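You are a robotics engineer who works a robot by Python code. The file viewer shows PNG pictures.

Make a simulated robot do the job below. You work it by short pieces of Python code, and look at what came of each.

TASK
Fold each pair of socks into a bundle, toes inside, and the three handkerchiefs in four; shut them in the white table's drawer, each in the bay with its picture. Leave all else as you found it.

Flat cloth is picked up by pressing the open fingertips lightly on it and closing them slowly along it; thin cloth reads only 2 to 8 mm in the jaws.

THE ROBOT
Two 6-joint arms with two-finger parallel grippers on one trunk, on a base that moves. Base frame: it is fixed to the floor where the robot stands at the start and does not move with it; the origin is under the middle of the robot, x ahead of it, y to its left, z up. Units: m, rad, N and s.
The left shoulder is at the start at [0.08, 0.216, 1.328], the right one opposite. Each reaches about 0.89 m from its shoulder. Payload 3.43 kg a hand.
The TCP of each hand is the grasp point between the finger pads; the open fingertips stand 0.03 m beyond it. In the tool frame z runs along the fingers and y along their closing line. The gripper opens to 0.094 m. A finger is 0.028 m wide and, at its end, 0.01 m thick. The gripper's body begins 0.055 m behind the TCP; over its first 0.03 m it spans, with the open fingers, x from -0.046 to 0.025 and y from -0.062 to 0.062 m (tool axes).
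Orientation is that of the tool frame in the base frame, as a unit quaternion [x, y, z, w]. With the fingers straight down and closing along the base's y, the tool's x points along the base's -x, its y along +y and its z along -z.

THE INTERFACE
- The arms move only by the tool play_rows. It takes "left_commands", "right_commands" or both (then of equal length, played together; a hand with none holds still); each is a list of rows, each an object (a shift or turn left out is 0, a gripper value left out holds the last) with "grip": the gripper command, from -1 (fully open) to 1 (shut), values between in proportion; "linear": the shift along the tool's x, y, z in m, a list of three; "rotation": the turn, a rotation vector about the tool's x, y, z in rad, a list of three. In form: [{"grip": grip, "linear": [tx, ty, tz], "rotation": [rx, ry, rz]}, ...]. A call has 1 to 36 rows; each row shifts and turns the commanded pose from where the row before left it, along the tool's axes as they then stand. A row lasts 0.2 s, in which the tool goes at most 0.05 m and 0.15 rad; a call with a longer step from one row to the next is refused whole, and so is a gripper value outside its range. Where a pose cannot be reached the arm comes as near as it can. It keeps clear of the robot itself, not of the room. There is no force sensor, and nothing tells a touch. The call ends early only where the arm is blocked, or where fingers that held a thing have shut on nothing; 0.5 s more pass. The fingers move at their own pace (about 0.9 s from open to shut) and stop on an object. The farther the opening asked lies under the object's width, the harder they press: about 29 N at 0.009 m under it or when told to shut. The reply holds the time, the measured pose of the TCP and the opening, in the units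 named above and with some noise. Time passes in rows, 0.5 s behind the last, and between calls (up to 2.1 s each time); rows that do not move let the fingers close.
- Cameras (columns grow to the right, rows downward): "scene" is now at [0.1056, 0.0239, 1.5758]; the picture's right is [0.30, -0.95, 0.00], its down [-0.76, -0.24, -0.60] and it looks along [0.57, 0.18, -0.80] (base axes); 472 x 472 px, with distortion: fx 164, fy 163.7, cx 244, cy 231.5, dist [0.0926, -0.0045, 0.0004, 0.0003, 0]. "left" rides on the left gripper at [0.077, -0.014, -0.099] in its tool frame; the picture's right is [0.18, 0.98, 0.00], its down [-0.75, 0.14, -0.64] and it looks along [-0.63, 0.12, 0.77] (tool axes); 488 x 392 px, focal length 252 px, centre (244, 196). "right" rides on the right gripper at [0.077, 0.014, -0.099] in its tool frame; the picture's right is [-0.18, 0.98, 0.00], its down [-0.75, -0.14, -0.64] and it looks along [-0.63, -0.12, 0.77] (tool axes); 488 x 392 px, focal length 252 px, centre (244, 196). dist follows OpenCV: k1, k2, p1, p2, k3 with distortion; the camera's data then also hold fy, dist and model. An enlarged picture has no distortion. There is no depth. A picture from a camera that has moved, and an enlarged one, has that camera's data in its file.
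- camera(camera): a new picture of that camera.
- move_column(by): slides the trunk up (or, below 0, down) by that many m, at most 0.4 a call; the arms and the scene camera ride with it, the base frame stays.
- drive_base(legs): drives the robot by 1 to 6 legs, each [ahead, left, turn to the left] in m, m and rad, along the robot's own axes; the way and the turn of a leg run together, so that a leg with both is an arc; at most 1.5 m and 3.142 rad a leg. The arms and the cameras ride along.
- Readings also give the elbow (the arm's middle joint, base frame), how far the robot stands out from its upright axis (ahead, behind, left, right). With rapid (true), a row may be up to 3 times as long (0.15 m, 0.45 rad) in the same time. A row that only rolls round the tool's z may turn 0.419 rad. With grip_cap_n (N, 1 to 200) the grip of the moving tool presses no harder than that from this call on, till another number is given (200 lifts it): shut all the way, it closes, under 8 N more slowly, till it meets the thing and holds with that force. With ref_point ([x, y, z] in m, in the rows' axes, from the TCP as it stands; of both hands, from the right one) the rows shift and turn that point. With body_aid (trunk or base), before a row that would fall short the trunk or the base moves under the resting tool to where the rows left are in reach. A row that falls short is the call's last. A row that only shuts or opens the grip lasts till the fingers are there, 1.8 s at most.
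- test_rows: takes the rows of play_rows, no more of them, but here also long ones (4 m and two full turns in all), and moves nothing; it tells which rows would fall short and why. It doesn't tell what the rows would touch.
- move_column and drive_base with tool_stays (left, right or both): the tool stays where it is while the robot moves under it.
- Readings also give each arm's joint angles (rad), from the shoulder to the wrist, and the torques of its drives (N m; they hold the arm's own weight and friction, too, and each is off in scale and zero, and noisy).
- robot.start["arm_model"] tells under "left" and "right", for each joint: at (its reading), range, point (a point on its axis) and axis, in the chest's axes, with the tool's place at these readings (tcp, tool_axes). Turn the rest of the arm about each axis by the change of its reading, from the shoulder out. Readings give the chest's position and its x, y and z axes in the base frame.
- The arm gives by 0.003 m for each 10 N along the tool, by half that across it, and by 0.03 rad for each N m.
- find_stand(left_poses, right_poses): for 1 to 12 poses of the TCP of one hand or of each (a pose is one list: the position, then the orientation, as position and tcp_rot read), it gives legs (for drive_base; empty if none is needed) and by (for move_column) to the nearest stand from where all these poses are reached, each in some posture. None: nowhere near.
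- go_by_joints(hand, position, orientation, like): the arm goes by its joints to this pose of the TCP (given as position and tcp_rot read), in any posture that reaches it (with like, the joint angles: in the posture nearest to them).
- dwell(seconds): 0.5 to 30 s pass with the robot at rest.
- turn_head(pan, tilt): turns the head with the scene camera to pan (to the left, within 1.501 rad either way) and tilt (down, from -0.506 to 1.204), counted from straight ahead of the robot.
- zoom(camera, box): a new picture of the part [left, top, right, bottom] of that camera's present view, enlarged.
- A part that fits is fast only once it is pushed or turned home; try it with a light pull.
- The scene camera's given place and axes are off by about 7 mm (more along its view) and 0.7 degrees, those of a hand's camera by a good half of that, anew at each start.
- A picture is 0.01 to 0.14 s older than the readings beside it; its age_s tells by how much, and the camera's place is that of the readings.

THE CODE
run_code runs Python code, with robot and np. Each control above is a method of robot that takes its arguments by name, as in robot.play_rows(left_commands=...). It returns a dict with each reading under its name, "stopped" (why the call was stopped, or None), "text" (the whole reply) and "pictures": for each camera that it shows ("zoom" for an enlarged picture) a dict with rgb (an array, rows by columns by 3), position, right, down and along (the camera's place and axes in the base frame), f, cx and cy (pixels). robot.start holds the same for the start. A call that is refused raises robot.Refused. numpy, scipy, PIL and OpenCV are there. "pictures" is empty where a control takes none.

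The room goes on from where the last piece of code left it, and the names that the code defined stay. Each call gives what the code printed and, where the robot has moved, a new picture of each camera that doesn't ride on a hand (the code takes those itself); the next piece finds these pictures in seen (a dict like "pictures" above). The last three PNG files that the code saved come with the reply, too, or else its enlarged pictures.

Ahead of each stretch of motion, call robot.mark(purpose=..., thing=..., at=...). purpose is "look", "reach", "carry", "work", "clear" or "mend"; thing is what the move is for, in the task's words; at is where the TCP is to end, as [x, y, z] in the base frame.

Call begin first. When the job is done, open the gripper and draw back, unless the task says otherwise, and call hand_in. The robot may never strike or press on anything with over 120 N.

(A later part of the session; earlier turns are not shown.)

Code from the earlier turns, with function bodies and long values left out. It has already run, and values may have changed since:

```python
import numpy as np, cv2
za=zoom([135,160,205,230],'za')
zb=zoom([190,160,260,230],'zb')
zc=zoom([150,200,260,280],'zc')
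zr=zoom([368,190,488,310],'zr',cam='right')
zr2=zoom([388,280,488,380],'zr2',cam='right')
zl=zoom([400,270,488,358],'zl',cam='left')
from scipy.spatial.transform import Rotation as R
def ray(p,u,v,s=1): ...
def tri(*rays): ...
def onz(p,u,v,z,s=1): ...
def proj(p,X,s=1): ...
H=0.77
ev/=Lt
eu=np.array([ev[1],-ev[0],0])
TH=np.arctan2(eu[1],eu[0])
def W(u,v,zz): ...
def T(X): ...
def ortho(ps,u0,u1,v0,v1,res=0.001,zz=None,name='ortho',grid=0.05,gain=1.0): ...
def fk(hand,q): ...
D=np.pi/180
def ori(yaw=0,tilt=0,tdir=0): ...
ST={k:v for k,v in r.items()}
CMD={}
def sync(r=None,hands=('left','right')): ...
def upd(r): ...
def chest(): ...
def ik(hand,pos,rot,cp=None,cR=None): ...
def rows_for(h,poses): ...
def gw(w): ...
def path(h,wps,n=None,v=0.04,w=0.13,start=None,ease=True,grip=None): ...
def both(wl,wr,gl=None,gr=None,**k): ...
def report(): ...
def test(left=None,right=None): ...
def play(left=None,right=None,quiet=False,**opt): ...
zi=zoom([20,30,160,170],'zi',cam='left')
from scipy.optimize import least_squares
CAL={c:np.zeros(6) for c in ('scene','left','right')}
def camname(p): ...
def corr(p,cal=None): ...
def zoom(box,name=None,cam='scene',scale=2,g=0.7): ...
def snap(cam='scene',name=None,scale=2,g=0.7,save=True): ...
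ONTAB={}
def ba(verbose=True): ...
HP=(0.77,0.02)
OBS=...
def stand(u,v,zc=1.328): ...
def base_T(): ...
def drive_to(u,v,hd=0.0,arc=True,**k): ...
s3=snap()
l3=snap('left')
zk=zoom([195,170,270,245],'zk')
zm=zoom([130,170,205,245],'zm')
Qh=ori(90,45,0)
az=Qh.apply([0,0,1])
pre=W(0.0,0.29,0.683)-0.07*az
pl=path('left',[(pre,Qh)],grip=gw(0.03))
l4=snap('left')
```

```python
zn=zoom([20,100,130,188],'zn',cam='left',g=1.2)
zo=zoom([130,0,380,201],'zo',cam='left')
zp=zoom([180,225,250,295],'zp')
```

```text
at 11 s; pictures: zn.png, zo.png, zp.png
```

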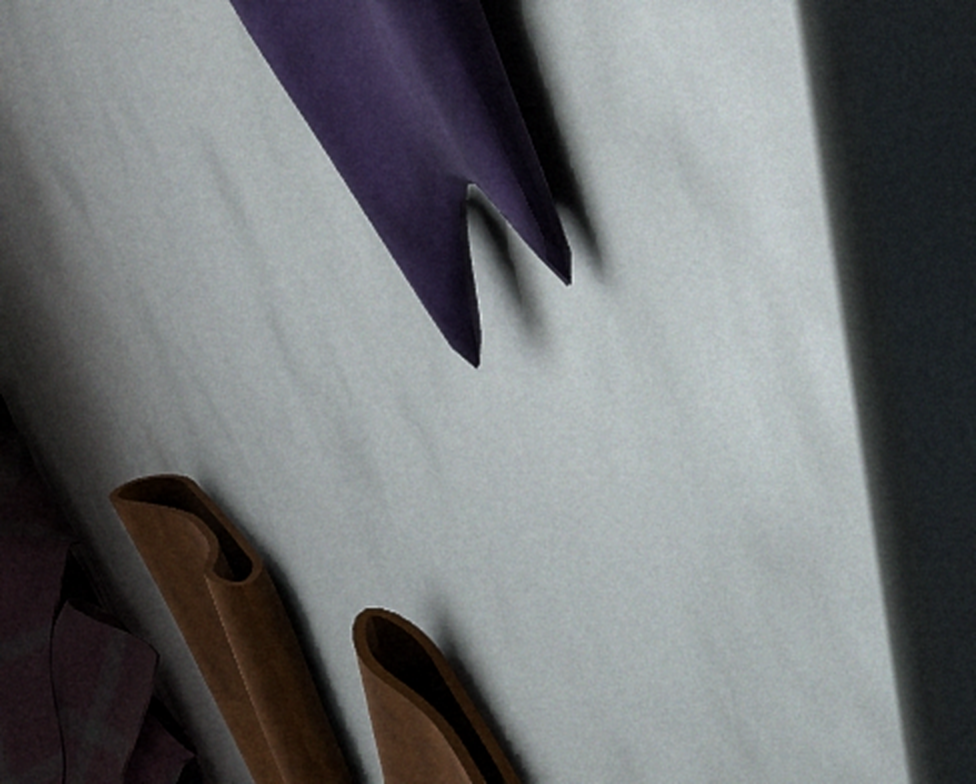

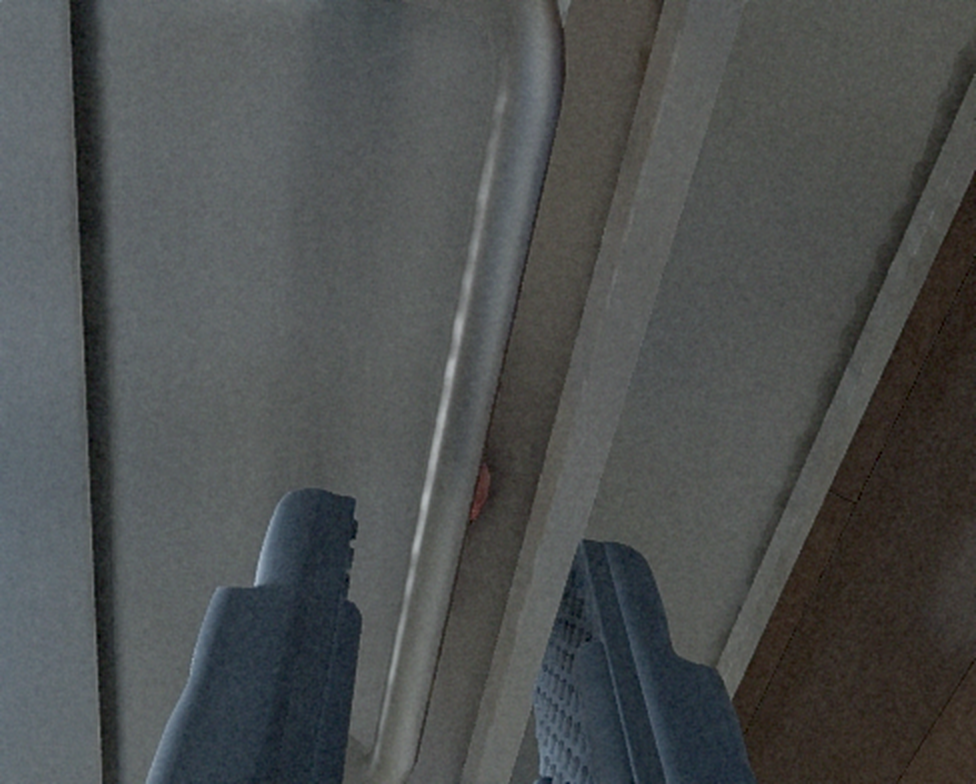

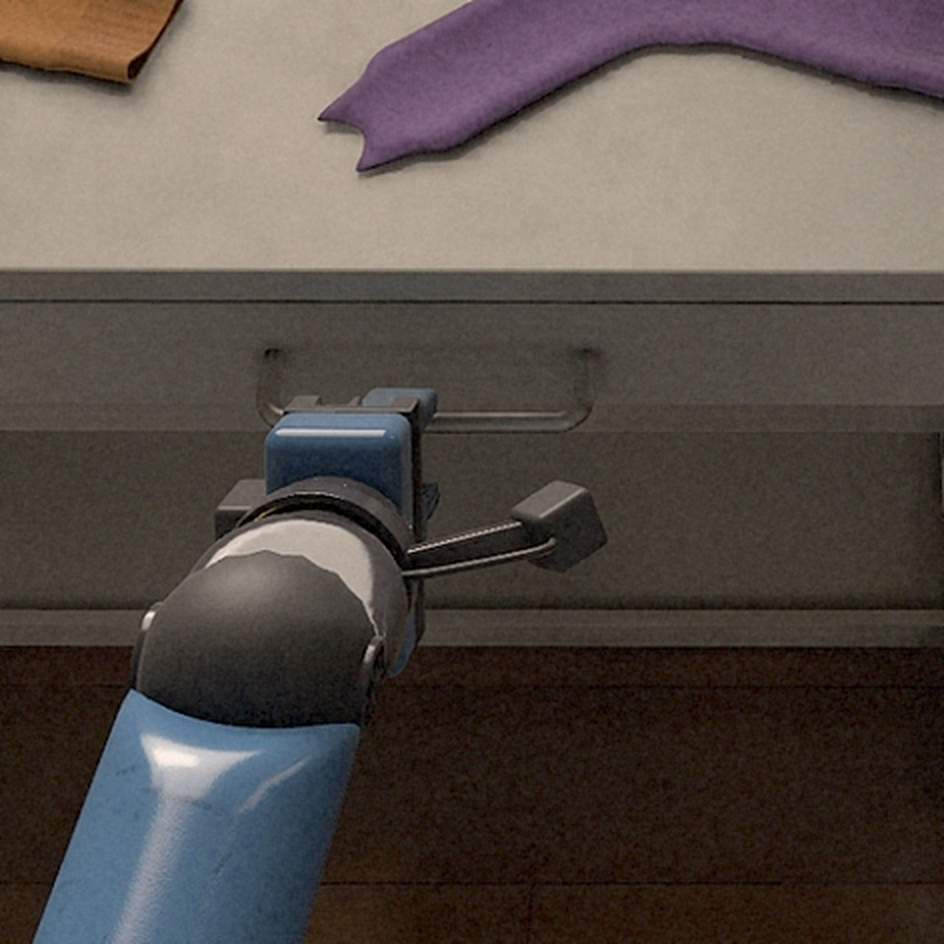

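```python
LOBS=[]; FOBS=[]
def ba(verbose=True):
    ids=sorted(set(o[4] for o in OBS)); X0=[]
    for i in ids:
        rs=[ray(corr(o[0]),o[1],o[2],o[3]) for o in OBS if o[4]==i]
        if i in ONTAB: o,d=rs[0]; X0.append(o+d*(H-o[2])/d[2])
        else: X0.append(tri(*rs)[0])
    cams=['scene','left','right']; lids=sorted(LINES)
    sig=np.r_[[0.7*D/1.4]*3,0.004,0.004,0.007,([0.4*D/1.4]*3+[0.0025,0.0025,0.004])*2]
    nl=len(lids); b=21+2*nl
    def res(x):
        out=[x[:18]/sig]; P=x[b:].reshape(-1,3); C={}
        def cq(p):
            if id(p) not in C: k=cams.index(p['cam']); C[id(p)]=corr(p,x[6*k:6*k+6])
            return C[id(p)]
        for o in OBS:
            q=cq(o[0]); X=P[ids.index(o[4])]
            s=np.hypot(o[5],0.0006*q['f']*o[3]/np.linalg.norm(X-q['position']))
            out.append((proj(q,X,o[3])[0]-[o[1],o[2]])/s)
        dv=np.cos(x[19])*ev-np.sin(x[19])*eu
        for o in LOBS:
            q=cq(o[0]); j=lids.index(o[4]); X=W(x[21+2*j],0.3,x[22+2*j]); oo,d=ray(q,o[1],o[2],o[3]); n=np.cross(d,dv); n/=np.linalg.norm(n)
            out.append([(X-oo)@n/np.hypot(0.0008,o[5]/o[3]/q['f']*np.linalg.norm(X-oo))])
        for o in FOBS:
            q=cq(o[0]); X=o[4][0]+o[4][1].apply([x[20],o[5],0.03])
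            out.append((proj(q,X,o[3])[0]-[o[1],o[2]])/(0.0008*q['f']*o[3]/0.14))
        out.append([(P[ids.index(i)][2]-x[18]-h[0])/h[1] for i,h in ONTAB.items() if i in ids])
        out.append([(x[18]-HP[0])/HP[1],(x[20]-0.008)/0.004,(x[22+2*lids.index('edge')]-x[18]+0.0005)/0.0007])
        return np.concatenate(out)
    s=least_squares(res,np.r_[np.concatenate([CAL[c] for c in cams]),H,0,0.008,np.ravel([LINES[l] for l in lids]),np.ravel(X0)],loss='soft_l1',f_scale=2,x_scale=0.005)
    cov=np.linalg.pinv(s.jac.T@s.jac); sd=np.sqrt(np.diag(cov))
    for k,c in enumerate(cams): CAL[c]=s.x[6*k:6*k+6]
    PT={i:s.x[b+3*k:b+3+3*k] for k,i in enumerate(ids)}
    for j,l in enumerate(lids): LINES[l]=s.x[21+2*j:23+2*j]
    if verbose:
        for c in cams: print(c,'deg',CAL[c][:3]/D,'mm',CAL[c][3:]*1000)
        print('H',s.x[18],'+-',sd[18],'yaw',s.x[19],'xf',s.x[20],'cost',s.cost,'n',len(s.fun),'max',np.abs(s.fun).max())
        for j,l in enumerate(lids): print(l,LINES[l],'+-',sd[21+2*j:23+2*j])
        if verbose is True:
            for k,i in enumerate(ids): print(i,T(PT[i]),'+-',sd[b+3*k:b+3+3*k])
    return PT,s.x[18],s.x[19]
LINES={'bar':(0,0.683),'edge':(0.033,0.757),'gap':(0.033,0.73)}
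def lo(p,name,pts,sg=2.5):
    for q in pts: LOBS.append((p,q[0],q[1],2,name,sg))
lo(zi,'bar',[(432,230),(520,640)],4);lo(zo,'bar',[(527,120),(407,700)],4);lo(zp,'bar',[(440,421),(550,421)]);lo(zc,'bar',[(450,434),(550,435)]);lo(zr,'bar',[(800,270),(950,222)],4)
lo(zi,'edge',[(0,340),(185,780)]);lo(zn,'edge',[(802,0),(912,780)],5);lo(l4,'edge',[(196,0),(257,450)]);lo(l3,'edge',[(183,0),(163,330)]);lo(zp,'edge',[(0,269),(940,272)]);lo(zc,'edge',[(0,340),(880,344)]);lo(zr2,'edge',[(650,68),(960,0)]);lo(zl,'edge',[(790,475),(970,467)],4)
lo(s3,'edge',[(130,490),(920,492)])
lo(zi,'gap',[(8,0),(288,780)]);lo(zo,'gap',[(70,0),(100,780)]);lo(zp,'gap',[(0,299),(940,302)]);lo(zr,'gap',[(768,530),(975,481)]);lo(zc,'gap',[(200,360),(800,364)])
OBS+=[(zn,570,284,2,'pt1',3),(zk,146,848,2,'pt1',2),(zb,186,790,2,'pt1',2),(zp,357,171,2,'pt1',2),
      (zn,477,366,2,'pt2',3),(zk,110,800,2,'pt2',2),(zb,152,747,2,'pt2',2),(zp,318,119,2,'pt2',2),
      (zm,138,862,2,'otoe',2),(zp,271,357,2,'hl',4),(zp,585,357,2,'hr',4),
      (zk,397,315,2,'g1',2),(zb,441,322,2,'g1',2),(zk,155,426,2,'pt3',2),(zb,202,420,2,'pt3',2),(zk,188,296,2,'b1',2),(zb,238,306,2,'b1',2),
      (zm,229,386,2,'ot3',2),(za,219,381,2,'ot3',2),(zm,743,127,2,'b2',3),(za,726,150,2,'b2',3)]
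ONTAB['pt1']=(0.005,0.003);ONTAB['pt2']=(0.006,0.003);ONTAB['g1']=(0.002,0.002);ONTAB['pt3']=(0.006,0.003);ONTAB['ot3']=(0.006,0.003)
def toolpose(h): return (np.array(ST[h+'_position']),R.from_quat(ST[h+'_tcp_rot']))
tp=toolpose('left')
FOBS+=[(zo,355,498,2,tp,-0.0152),(zo,583,541,2,tp,0.0152),(l4,320,233,2,tp,-0.047),(l4,666,296,2,tp,0.047)]
PT,Hh,yw=ba()
```

```text
scene deg [ 0.8374  0.3838 -0.5004] mm [ 2.4987 -2.883   7.2003]
left deg [-0.0797  0.0988 -0.17  ] mm [-0.8496  0.0011  5.513 ]
right deg [ 0.0589  0.2379 -0.087 ] mm [ 1.5832 -0.8467 -1.8608]
H 0.7581363139614864 +- 0.0012956663857401534 yaw 0.0063795262944241525 xf 0.014586627417578022 cost 12.76217116023268 n 129 max 1.6747619991019753
bar [-0.0044  0.6877] +- [0.0029 0.0032]
edge [0.0299 0.758 ] +- [0.0018 0.0012]
gap [0.0284 0.7355] +- [0.0025 0.0018]
b1 [0.4699 0.3452 0.758 ] +- [0.0149 0.0095 0.0138]
b2 [0.6214 0.5142 0.7593] +- [0.0265 0.0205 0.0219]
g1 [0.4531 0.2224 0.7603] +- [0.0039 0.0028 0.0024]
hl [0.0288 0.3589 0.6861] +- [0.003  0.0037 0.0042]
hr [0.0293 0.2185 0.6874] +- [0.0033 0.0028 0.0033]
ot3 [0.381  0.7489 0.7639] +- [0.0037 0.0045 0.0032]
otoe [0.0673 0.6851 0.7614] +- [0.0023 0.0031 0.0019]
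pt1 [0.079  0.3157 0.7604] +- [0.0016 0.0018 0.001 ]
pt2 [0.1055 0.3362 0.7622] +- [0.0015 0.0018 0.001 ]
pt3 [0.356  0.3483 0.7642] +- [0.0038 0.003  0.0032]
at 11 s; pictures: none, as the robot has not moved
```

```python
Pf=W(LINES['edge'][0],0.3,0); du=LINES['edge'][0]
TH+=yw; eu=np.array([np.cos(TH),np.sin(TH),0]); ev=np.array([-np.sin(TH),np.cos(TH),0]); O=Pf-0.3*ev; H=0.758
for l in LINES: LINES[l]=np.array([LINES[l][0]-du,LINES[l][1]])
Qh=ori(90,45,0); az=Qh.apply([0,0,1])
BAR=W(LINES['bar'][0],0.29,LINES['bar'][1]); g=BAR-0.014*az
robot.mark(purpose='reach',thing="drawer handle",at=list(g))
pl=path('left',[(g,Qh)],v=0.025); pl+=[[g,Qh,1.0]]
play(pl,grip_cap_n=40)
l5=snap('left')
if 0.005<ST['left_width']<0.016:
    robot.mark(purpose='work',thing="drawer",at=list(g-0.2*eu))
    play(path('left',[(g-0.2*eu,Qh)],v=0.025))
    zq=zoom([160,215,280,335],'zq'); l6=snap('left','left2')
```

```text
left T [-0.0426  0.2902  0.6975] err mm [ 1.6  0.2 -0.1] rot 0.006 w 0.0098 q [-0.091, 0.049, 0.0, 1.236, -0.136, -0.504, 1.763] tq [-1.02, 8.76, -0.11, 5.83, -0.07, 0.47, 0.05]
right T [-0.1571 -0.0541  0.8746] err mm [ 1.4  0.5 -0.6] rot 0.003 w 0.094 q [-0.12, -0.017, 0.0, 2.049, 0.045, -1.775, -0.162] tq [-0.03, 6.54, 0.12, 5.59, 0.01, 0.4, 0.05]
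t 12.6 chest [-0.6157  0.1087  1.328 ] hd -0.005 stopped None
left T [-0.2427  0.29    0.6977] err mm [ 1.5 -0.   0.1] rot 0.007 w 0.0098 q [-0.22, -0.476, 0.0, 1.688, -0.361, -0.463, 2.063] tq [-0.29, -2.9, -0.09, 6.19, -0.2, 0.35, -0.1]
right T [-0.1572 -0.0543  0.8746] err mm [ 1.4  0.3 -0.6] rot 0.003 w 0.094 q [-0.12, -0.017, 0.0, 2.049, 0.045, -1.775, -0.162] tq [-0.29, 6.09, -0.05, 5.25, 0.03, 0.44, 0.04]
t 15.0 chest [-0.6157  0.1084  1.3281] hd -0.005 stopped None
at 15 s; pictures: scene, left.png, zq.png, left2.png
```

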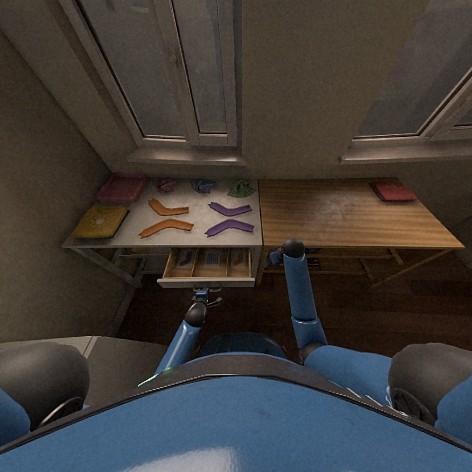

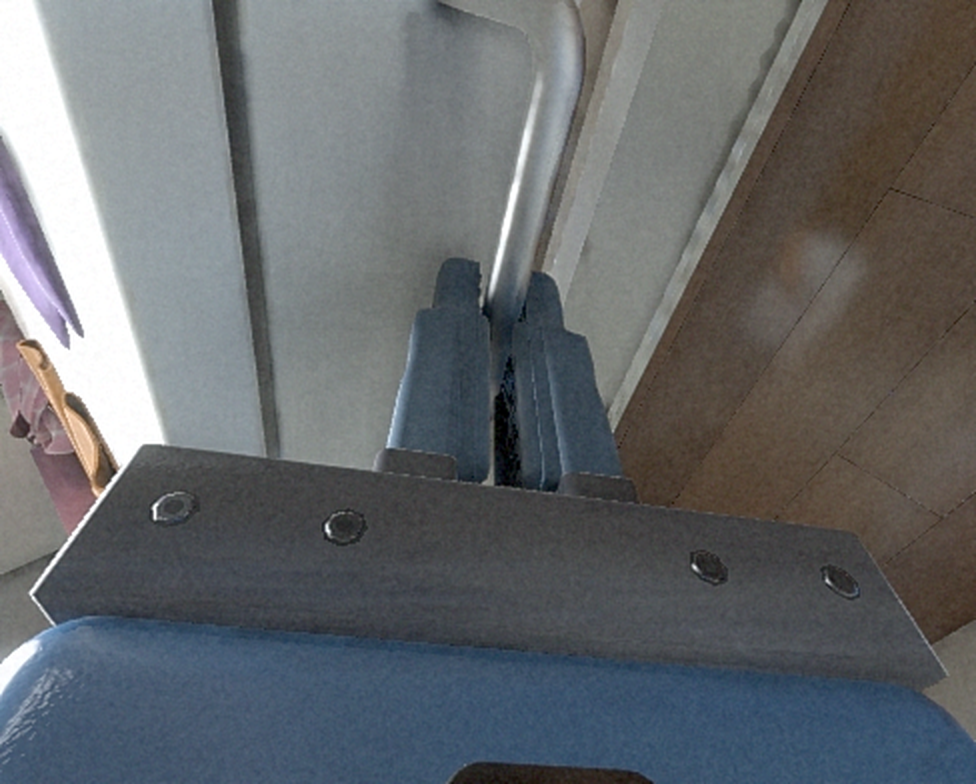

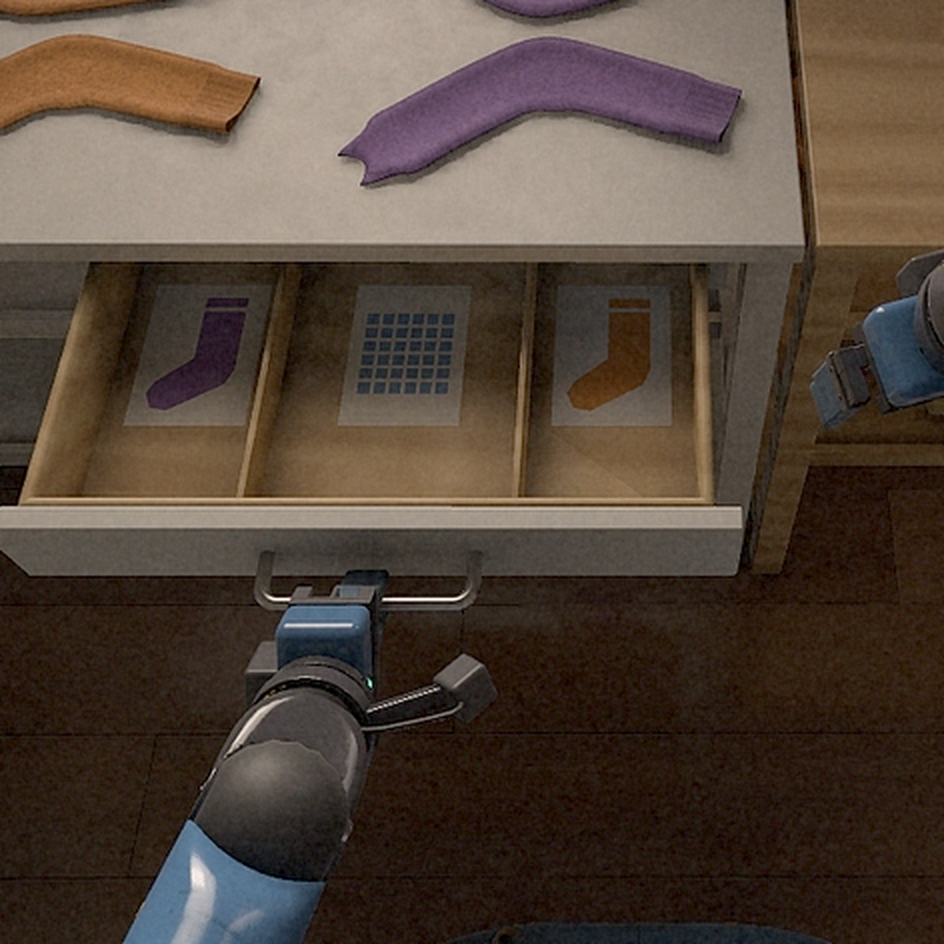

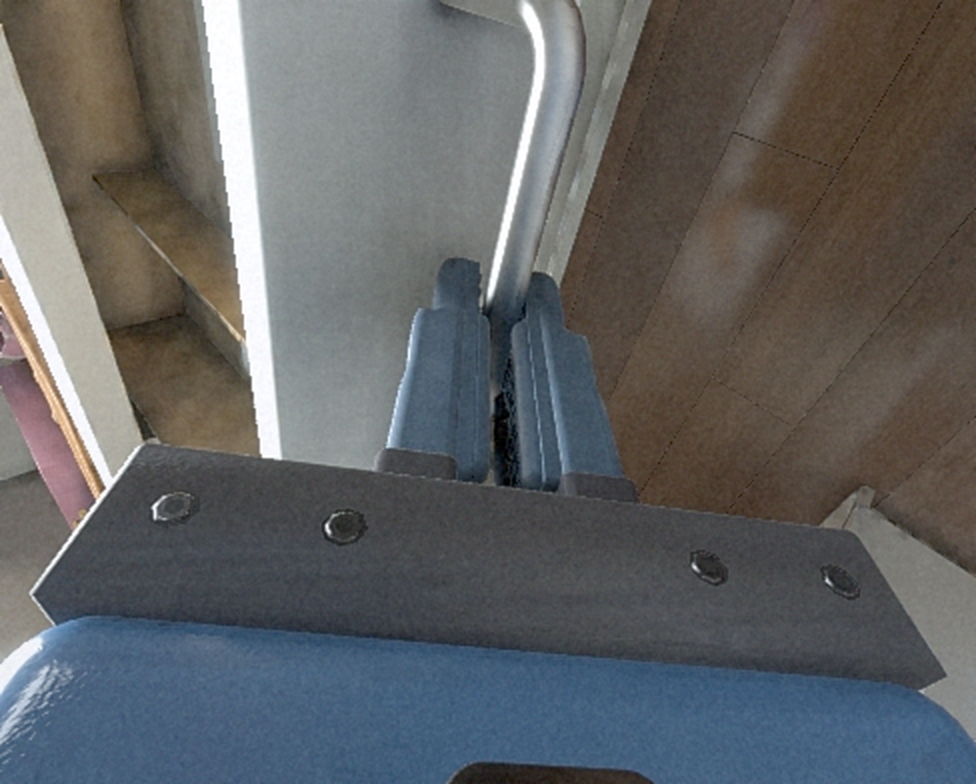

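```python
zr_=zoom([40,60,160,240],'zr_',cam='left',g=0.6)
# top of front panel
for q in [(0,506),(742,507),(742,528),(738,574),(30,574)]:
    print(q,[T(onz(zq,*q,zz,2)) for zz in (0.733,0.64)])
# box walls / dividers
for q in [(22,497),(712,499),(240,496),(518,497),(92,264),(708,266),(292,266),(531,266)]:
    print(q,[T(onz(zq,*q,zz,2)) for zz in (0.725,0.70)])
for q in [(82,495),(132,290),(124,425),(338,425),(461,425),(471,286),(552,426),(671,426)]:
    print('floor',q,[T(onz(zq,*q,zz,2)) for zz in (0.66,0.65)])
def onv(p,u,v,vv,s=2):
    o,d=ray(p,u,v,s); return T(o+d*(vv-T(o)[1])/(d@ev))
def onu(p,u,v,uu,s=2):
    o,d=ray(p,u,v,s); return T(o+d*(uu-T(o)[0])/(d@eu))
for vv in (0.38,0.385,0.39): print('divider end',onv(l6,94,176,vv),onv(l6,160,168,vv),onv(l6,245,342,vv))
for vv in (0.51,0.52): print('corner',onv(l6,185,313,vv),onv(l6,108,330,vv),onv(l6,248,380,vv))
```

```text
(0, 506) [array([-0.1855,  0.5242,  0.733 ]), array([-0.1503,  0.5708,  0.64  ])]
(742, 507) [array([-0.186 ,  0.0399,  0.733 ]), array([-0.1509,  0.0327,  0.64  ])]
(742, 528) [array([-0.2   ,  0.0405,  0.733 ]), array([-0.1665,  0.0333,  0.64  ])]
(738, 574) [array([-0.2298,  0.0443,  0.733 ]), array([-0.1996,  0.0376,  0.64  ])]
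(30, 574) [array([-0.2297,  0.4924,  0.733 ]), array([-0.1995,  0.5355,  0.64  ])]
(22, 497) [array([-0.1763,  0.5155,  0.725 ]), array([-0.1667,  0.5277,  0.7   ])]
(712, 499) [array([-0.1775,  0.059 ,  0.725 ]), array([-0.1679,  0.0577,  0.7   ])]
(240, 496) [array([-0.1756,  0.372 ,  0.725 ]), array([-0.1659,  0.3799,  0.7   ])]
(518, 497) [array([-0.1762,  0.1879,  0.725 ]), array([-0.1666,  0.1903,  0.7   ])]
(92, 264) [array([0.0024, 0.5143, 0.725 ]), array([0.0173, 0.5264, 0.7   ])]
(708, 266) [array([0.0019, 0.057 , 0.725 ]), array([0.0168, 0.0555, 0.7   ])]
(292, 266) [array([0.0011, 0.3661, 0.725 ]), array([0.016 , 0.3738, 0.7   ])]
(531, 266) [array([0.0015, 0.1888, 0.725 ]), array([0.0164, 0.1912, 0.7   ])]
floor (82, 495) [array([-0.1498,  0.505 ,  0.66  ]), array([-0.1459,  0.5094,  0.65  ])]
floor (132, 290) [array([0.0175, 0.5084, 0.66  ]), array([0.0232, 0.5128, 0.65  ])]
floor (124, 425) [array([-0.0964,  0.4878,  0.66  ]), array([-0.0919,  0.492 ,  0.65  ])]
floor (338, 425) [array([-0.0962,  0.3303,  0.66  ]), array([-0.0917,  0.3328,  0.65  ])]
floor (461, 425) [array([-0.0961,  0.2396,  0.66  ]), array([-0.0917,  0.2411,  0.65  ])]
floor (471, 286) [array([0.0218, 0.2417, 0.66  ]), array([0.0275, 0.2432, 0.65  ])]
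floor (552, 426) [array([-0.0968,  0.1723,  0.66  ]), array([-0.0924,  0.1731,  0.65  ])]
floor (671, 426) [array([-0.0967,  0.0843,  0.66  ]), array([-0.0923,  0.0841,  0.65  ])]
divider end [0.1416 0.38   0.6918] [0.1487 0.38   0.647 ] [-0.0863  0.38    0.6927]
divider end [0.1551 0.385  0.6893] [0.1624 0.385  0.6431] [-0.0798  0.385   0.6902]
divider end [0.1685 0.39   0.6867] [0.1761 0.39   0.6392] [-0.0733  0.39    0.6877]
corner [0.1491 0.51   0.6516] [0.1505 0.51   0.7123] [0.0337 0.51   0.6481]
corner [0.1644 0.52   0.6474] [0.1658 0.52   0.7101] [0.045  0.52   0.6438]
at 15 s; pictures: zr_.png
```

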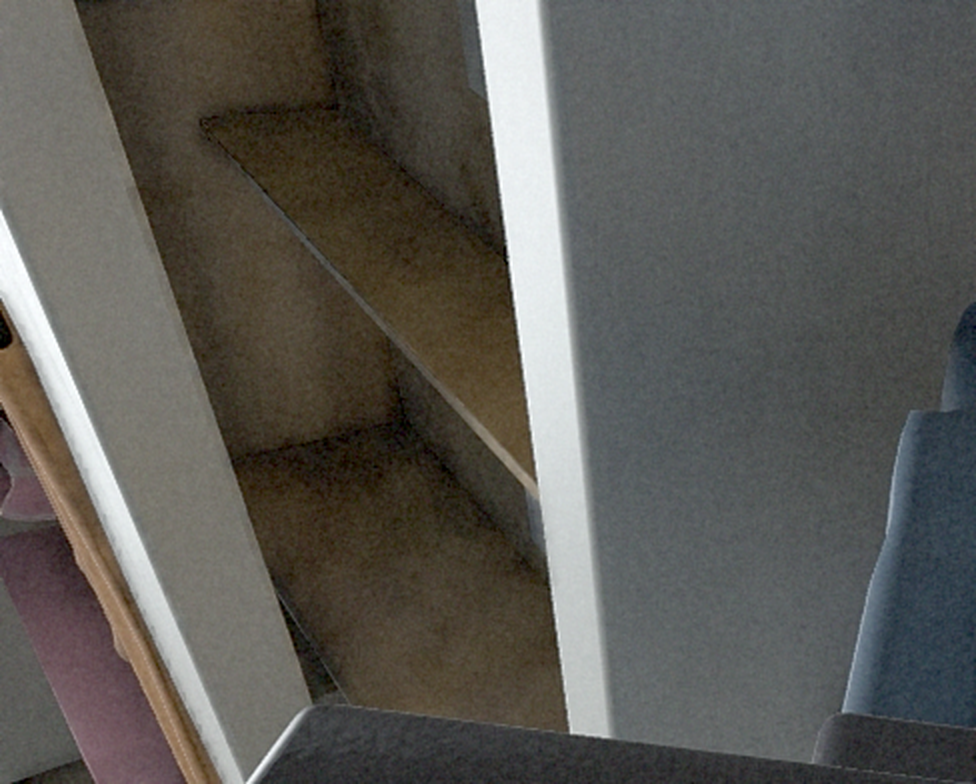

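```python
ub,vb,hb=base_T()
def probe(yo,zz,tilt=25):
    ps=path('right',[(W(ub+0.33,vb+yo,zz),ori(0,0,0)),(W(ub+0.25,vb+yo,zz),ori(0,tilt,180))],v=0.049,w=0.14,ease=False)
    n0=len(ps); xs=np.arange(0.23,-0.13,-0.02)
    ps+=[[W(ub+x,vb+yo,zz),ori(0,tilt,180),None] for x in xs]
    print(yo,zz,'rows',n0,len(ps),'row',n0+1,'is x=0.23, step -0.02'); 
    t=robot.test_rows(right_commands=rows_for('right',ps)); print(t['text'])
probe(0.0,0.70); probe(-0.08,0.66); probe(0.0,0.78)
zs=zoom([200,320,290,410],'zs',g=0.5)
```

```text
0.0 0.7 rows 13 31 row 14 is x=0.23, step -0.02
right hand would fall short: row 19, 20, 21, 22, 23, 24, 25, 26, 27, 28, 29, 30, 31 (row 19: the arm would meet the robot's body; short by 0.01 m and 0.0 rad; no clear posture reaches the last pose from here; it does with the base 0.0 m ahead and 0.2 to the left; with body_aid the robot looks for a place from which the rows are in reach)
-0.08 0.66 rows 13 31 row 14 is x=0.23, step -0.02
right hand would fall short: row 19, 20, 21, 22, 23, 24, 25, 26, 27, 28, 29, 30, 31 (row 19: the arm would meet the robot's body; short by 0.01 m and 0.0 rad; no clear posture reaches the last pose from here; it does with the base 0.0 m ahead and 0.2 to the left; with body_aid the robot looks for a place from which the rows are in reach)
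0.0 0.78 rows 11 29 row 12 is x=0.23, step -0.02
right hand would fall short: row 17, 18, 19, 20, 21, 22, 23, 24, 25, 26, 27, 28, 29 (row 17: the arm would meet the robot's body; short by 0.01 m and 0.0 rad; no clear posture reaches the last pose from here; it does with the base 0.0 m ahead and 0.2 to the left and the trunk moved by 0.15; with body_aid the robot looks for a place from which the rows are in reach)
at 15 s; pictures: scene, zs.png
```

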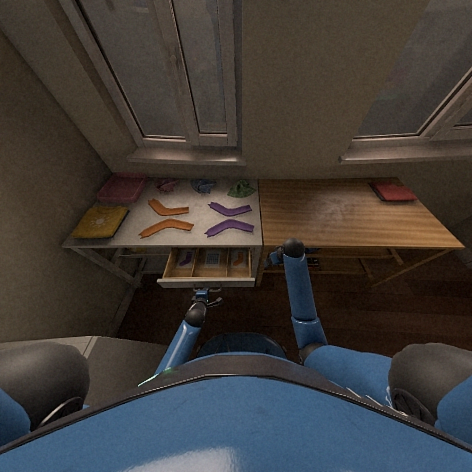

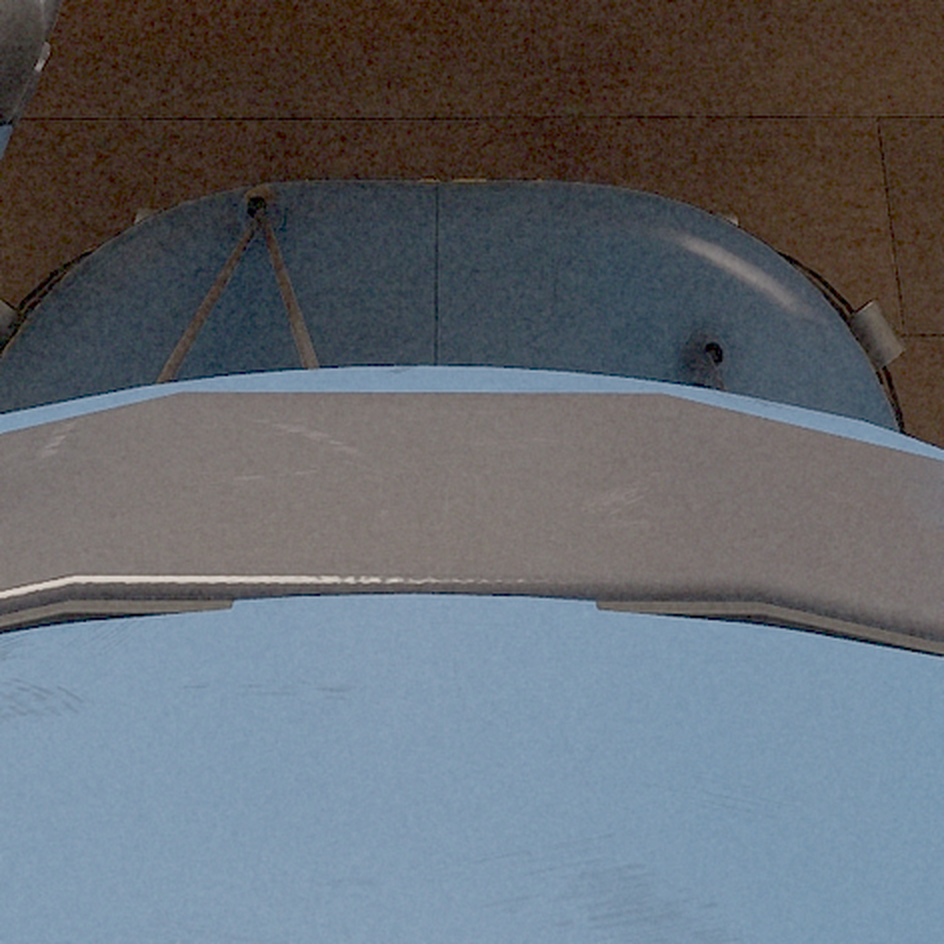

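```python
def probe2(x,zz):
    Q=ori(180-5,45,90)
    ps=path('right',[(W(ub+0.30,vb-0.3,zz+0.05),ori(90,20,90)),(W(ub+x,vb-0.26,zz),ori(140,45,90))],v=0.049,w=0.14,ease=False)
    n0=len(ps); ys=np.arange(-0.23,0.05,0.03)
    ps+=[[W(ub+x,vb+y,zz),ori(140,45,90),None] for y in ys]
    print(x,zz,'row',n0+1,'is y=-0.23, step 0.03; last',len(ps)); 
    t=robot.test_rows(right_commands=rows_for('right',ps)); print(t['text'][:200])
for x in (0.14,0.11,0.08,0.05,0.02): probe2(x,0.68)
```

```text
0.14 0.68 row 18 is y=-0.23, step 0.03; last 27
right hand would fall short: row 11, 12, 13, 14, 15, 16, 17 (row 11: the arm would meet the robot's body; short by 0.007 m and 0.035 rad; no clear posture reaches the last pose from here; it does with
0.11 0.68 row 18 is y=-0.23, step 0.03; last 27
right hand would fall short: row 11, 12, 13, 14, 15, 16, 17 (row 11: the arm would meet the robot's body; short by 0.01 m and 0.052 rad; no clear posture reaches the last pose from here; it does with 
0.08 0.68 row 18 is y=-0.23, step 0.03; last 27
right hand would fall short: row 11, 12, 13, 14, 15, 16, 17 (row 11: the arm would meet the robot's body; short by 0.013 m and 0.07 rad; no clear posture reaches the last pose from here; it does with 
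0.05 0.68 row 18 is y=-0.23, step 0.03; last 27
right hand would fall short: row 11, 12, 13, 14, 15, 16, 17 (row 11: the arm would meet the robot's body; short by 0.015 m and 0.07 rad; no clear posture reaches the last pose from here; it does with 
0.02 0.68 row 18 is y=-0.23, step 0.03; last 27
right hand would fall short: row 11, 12, 13, 14, 15, 16, 17 (row 11: the arm would meet the robot's body; short by 0.017 m and 0.07 rad; no clear posture reaches the last pose from here; it does with
at 15 s; pictures: scene
```

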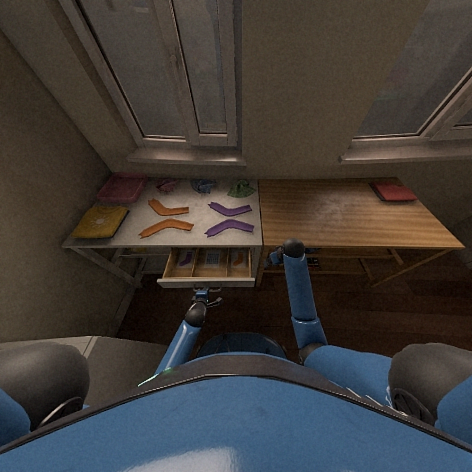

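```python
p0,Q0=CMD['left']; az=Q0.apply([0,0,1])
up=W(-0.235,0.31,0.825)
pl=[[p0,Q0,gw(0.03)]]+path('left',[(p0-0.035*az,Q0),(up,ori(135,0,0))])
test(pl)
robot.mark(purpose='clear',thing="drawer handle",at=list(up))
play(pl)
l7=snap('left')
```

```text
TEST: every row is in reach
left T [-0.2341  0.3103  0.8245] err mm [ 0.9  0.3 -0.5] rot 0.002 w 0.0298 q [-0.04, -0.134, 0.0, 2.028, 0.0, -1.894, 2.402] tq [-0.46, 6.73, -0.07, 6.34, 0.02, -0.02, 0.07]
right T [-0.1573 -0.054   0.8747] err mm [ 1.2  0.6 -0.5] rot 0.003 w 0.094 q [-0.12, -0.017, 0.0, 2.049, 0.045, -1.775, -0.162] tq [-0.23, 6.38, -0.23, 5.36, 0.03, 0.37, 0.04]
t 18.3 chest [-0.6159  0.1086  1.328 ] hd -0.005 stopped None
at 18 s; pictures: scene, left.png
```

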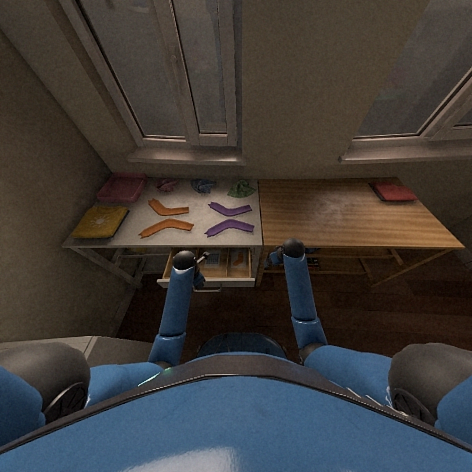

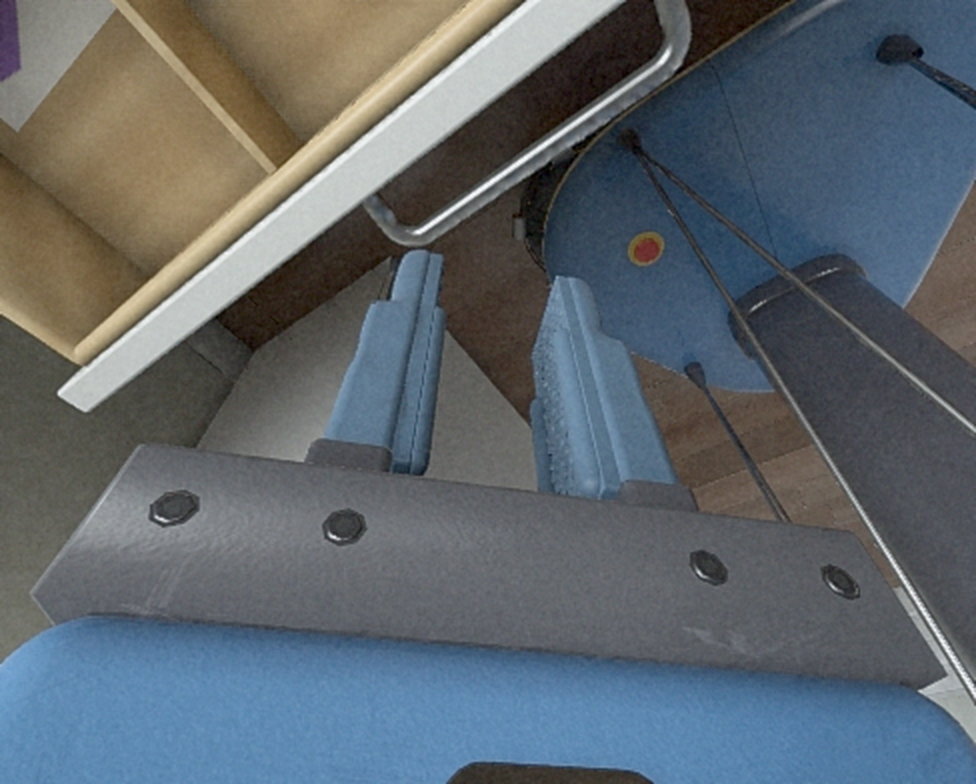

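```python
ub,vb,hb=base_T(); rel=lambda X: T(X)-[ub,vb,0]
A,_=tri(ray(zs,257,207,2),ray(l7,630,138,2)); print('anchor',rel(A),_)
B,_=tri(ray(zs,713,353,2),ray(l7,897,48,2)); print('anchor2',rel(B),_)
def line(p1,a1,b1,p2,a2,b2):
    n1=np.cross(ray(p1,*a1,2)[1],ray(p1,*b1,2)[1]); n2=np.cross(ray(p2,*a2,2)[1],ray(p2,*b2,2)[1]); d=np.cross(n1,n2); return d/d[2]
for b1,b2 in [((160,380),(975,700)),((312,365),(975,430))]:
    d=line(zs,(257,207),b1,l7,(630,138),b2); print([rel(A+d*(zz-A[2])) for zz in (0.63,0.69,0.76)])
for q in [(735,303),(780,268),(850,257)]: print('column foot',rel(onz(l7,*q,A[2],2)))
zq2=zoom([160,215,280,335],None)
print('drawer front top corner',T(tri(ray(zq,0,506,2),ray(l7,57,395,2))[0]),'card corner',T(tri(ray(zq,124,425,2),ray(l7,18,130,2))[0]))
print('wall corner',T(tri(ray(zq,22,499,2),ray(l7,78,358,2))[0]))
for vv in (0.378,0.383):print('divider',onv(l7,272,168,vv),onv(l7,118,3,vv))
```

```text
anchor [0.2257 0.1093 0.2737] [0.0014725772725951976, 0.001472577272595174]
anchor2 [ 0.1481 -0.1662  0.2706] [0.00225662086276157, 0.0022566208627614465]
[array([0.1324, 0.115 , 0.63  ]), array([0.1167, 0.116 , 0.69  ]), array([0.0984, 0.1171, 0.76  ])]
[array([0.2027, 0.0815, 0.63  ]), array([0.1988, 0.0768, 0.69  ]), array([0.1943, 0.0713, 0.76  ])]
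column foot [-0.0639  0.0725  0.2737]
column foot [-0.0437  0.0043  0.2737]
column foot [-0.0805 -0.0787  0.2737]
drawer front top corner [-0.1855  0.5231  0.7373] card corner [-0.0919  0.4921  0.6495]
wall corner [-0.1778  0.5158  0.7218]
divider [-0.1731  0.378   0.7005] [-0.1078  0.378   0.7029]
divider [-0.1732  0.383   0.6905] [-0.1048  0.383   0.693 ]
at 18 s; pictures: 064_zoom.png
```

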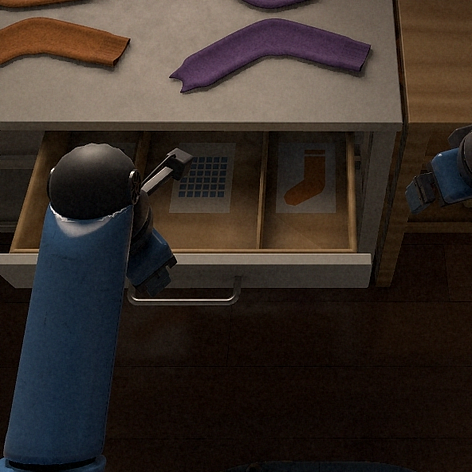

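```python
print('cabinet top corner',onv(corr(s3),195,672,0.68))
robot.mark(purpose='reach',thing="purple socks",at=list(W(0.07,0.127,0.875)))
r=drive_to(-0.39,0.29,0.0)
print(r['text'][-400:])
s4=snap(); r4=snap('right'); l8=snap('left')
```

```text
cabinet top corner [-0.4133  0.68    0.7455]
left T [-0.0078  0.498   0.8253] err mm [0. 0. 0.] rot 0.000 w 0.0298 q [-0.038, -0.134, 0.0, 2.028, 0.002, -1.894, 2.402] tq [-1.07, 5.52, -0.08, 6.68, -0.14, 0.08, 0.07]
right T [0.0721 0.1343 0.875 ] err mm [0. 0. 0.] rot 0.000 w 0.094 q [-0.12, -0.017, 0.0, 2.049, 0.045, -1.775, -0.162] tq [0.04, 6.11, 0.09, 5.67, 0.09, 0.48, 0.02]
t 20.9 chest [-0.3884  0.2922  1.328 ] hd 0.004 stopped None
1.775, -0.162]
right_joint torques: [0.04, 6.11, 0.09, 5.67, 0.09, 0.48, 0.02]
right_elbow: [0.494, 0.168, 0.965]
trunk travel left (down, up): [-0.66, 0.18]
robot x, y, heading: [0.3233, 0.3334, 0.312]
stands out: [0.5, 0.36, 0.36, 0.35]
chest position: [0.3228, 0.334, 1.328]
chest axes: [[0.9511, 0.3089, 0.0009], [-0.3089, 0.9511, 0.0011], [-0.0005, -0.0013, 1.0]]
head pan, tilt: [-0.002, 0.949]
at 21 s; pictures: scene, scene.png, right.png, left.png
```

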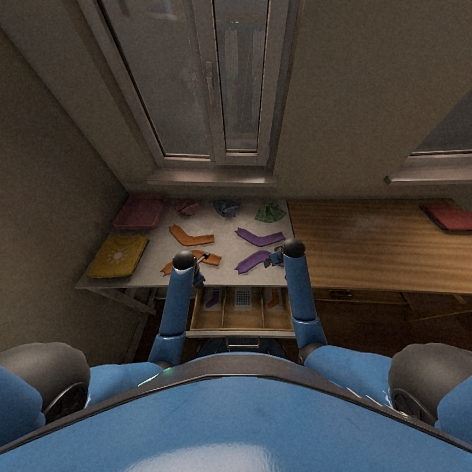

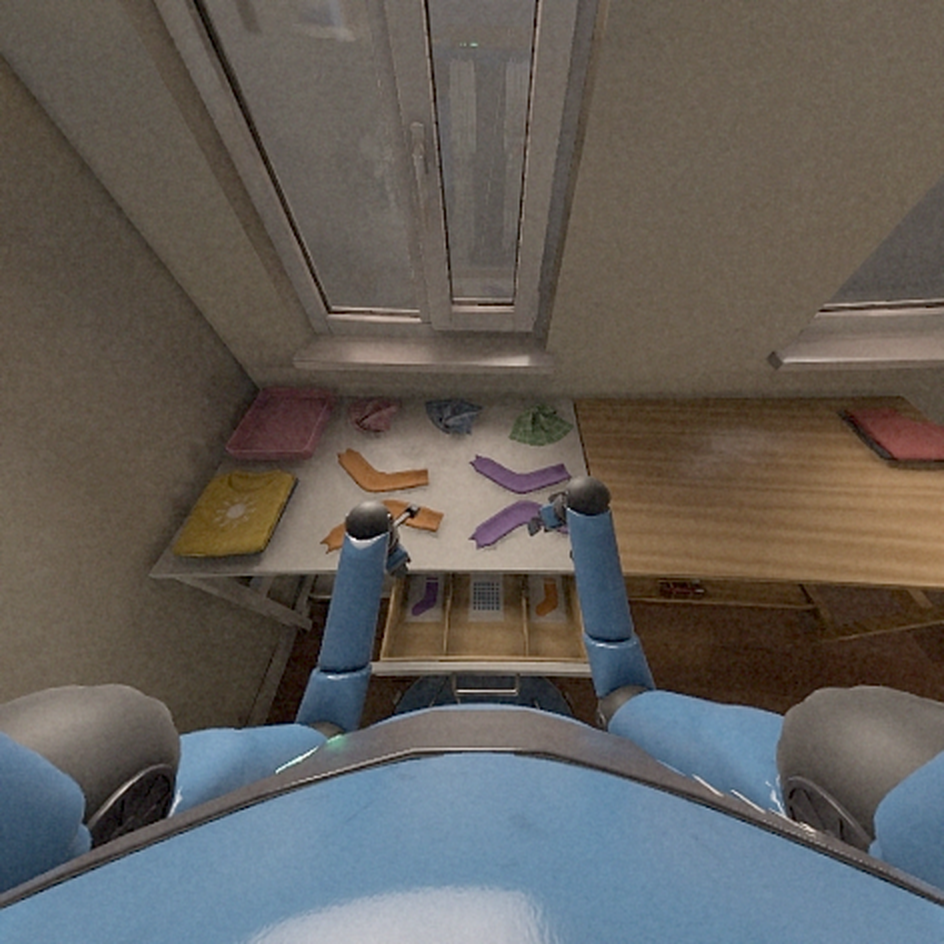

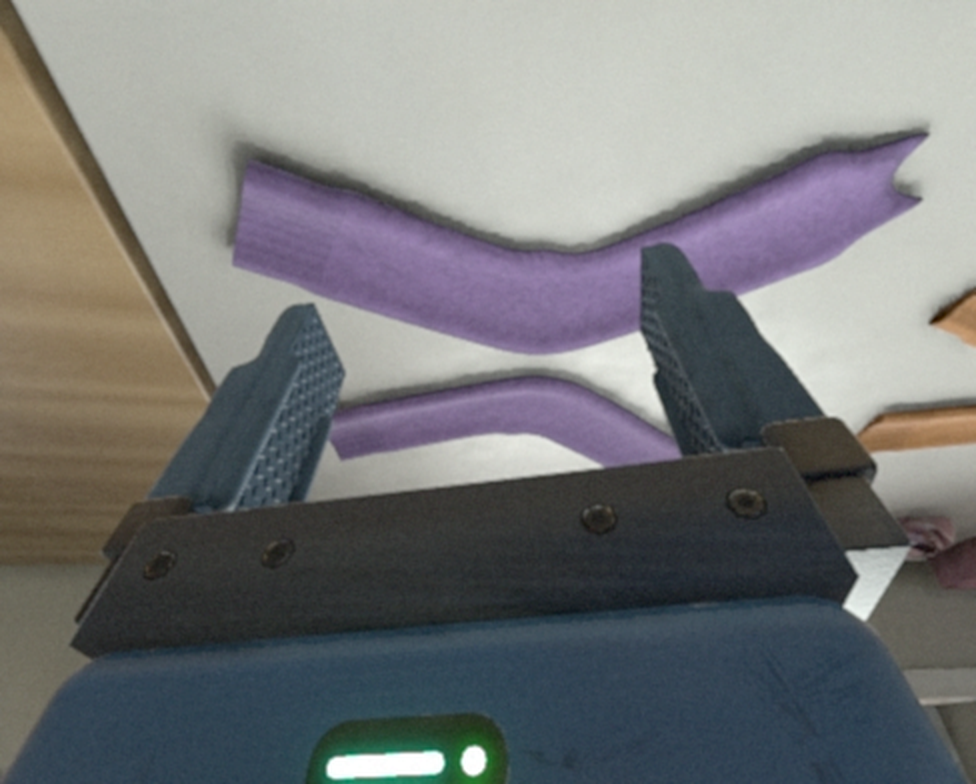

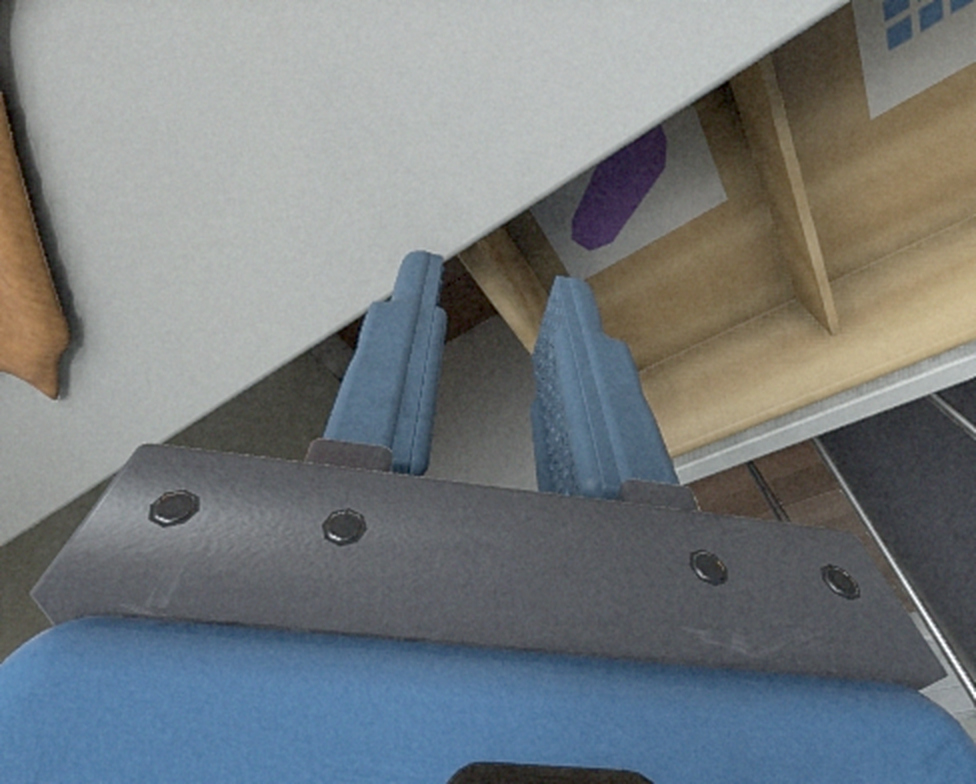

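```python
zt=zoom([220,195,305,280],'zt'); zu=zoom([150,195,235,280],'zu'); zv=zoom([180,265,300,355],'zv')
```

```text
at 21 s; pictures: zt.png, zu.png, zv.png
```

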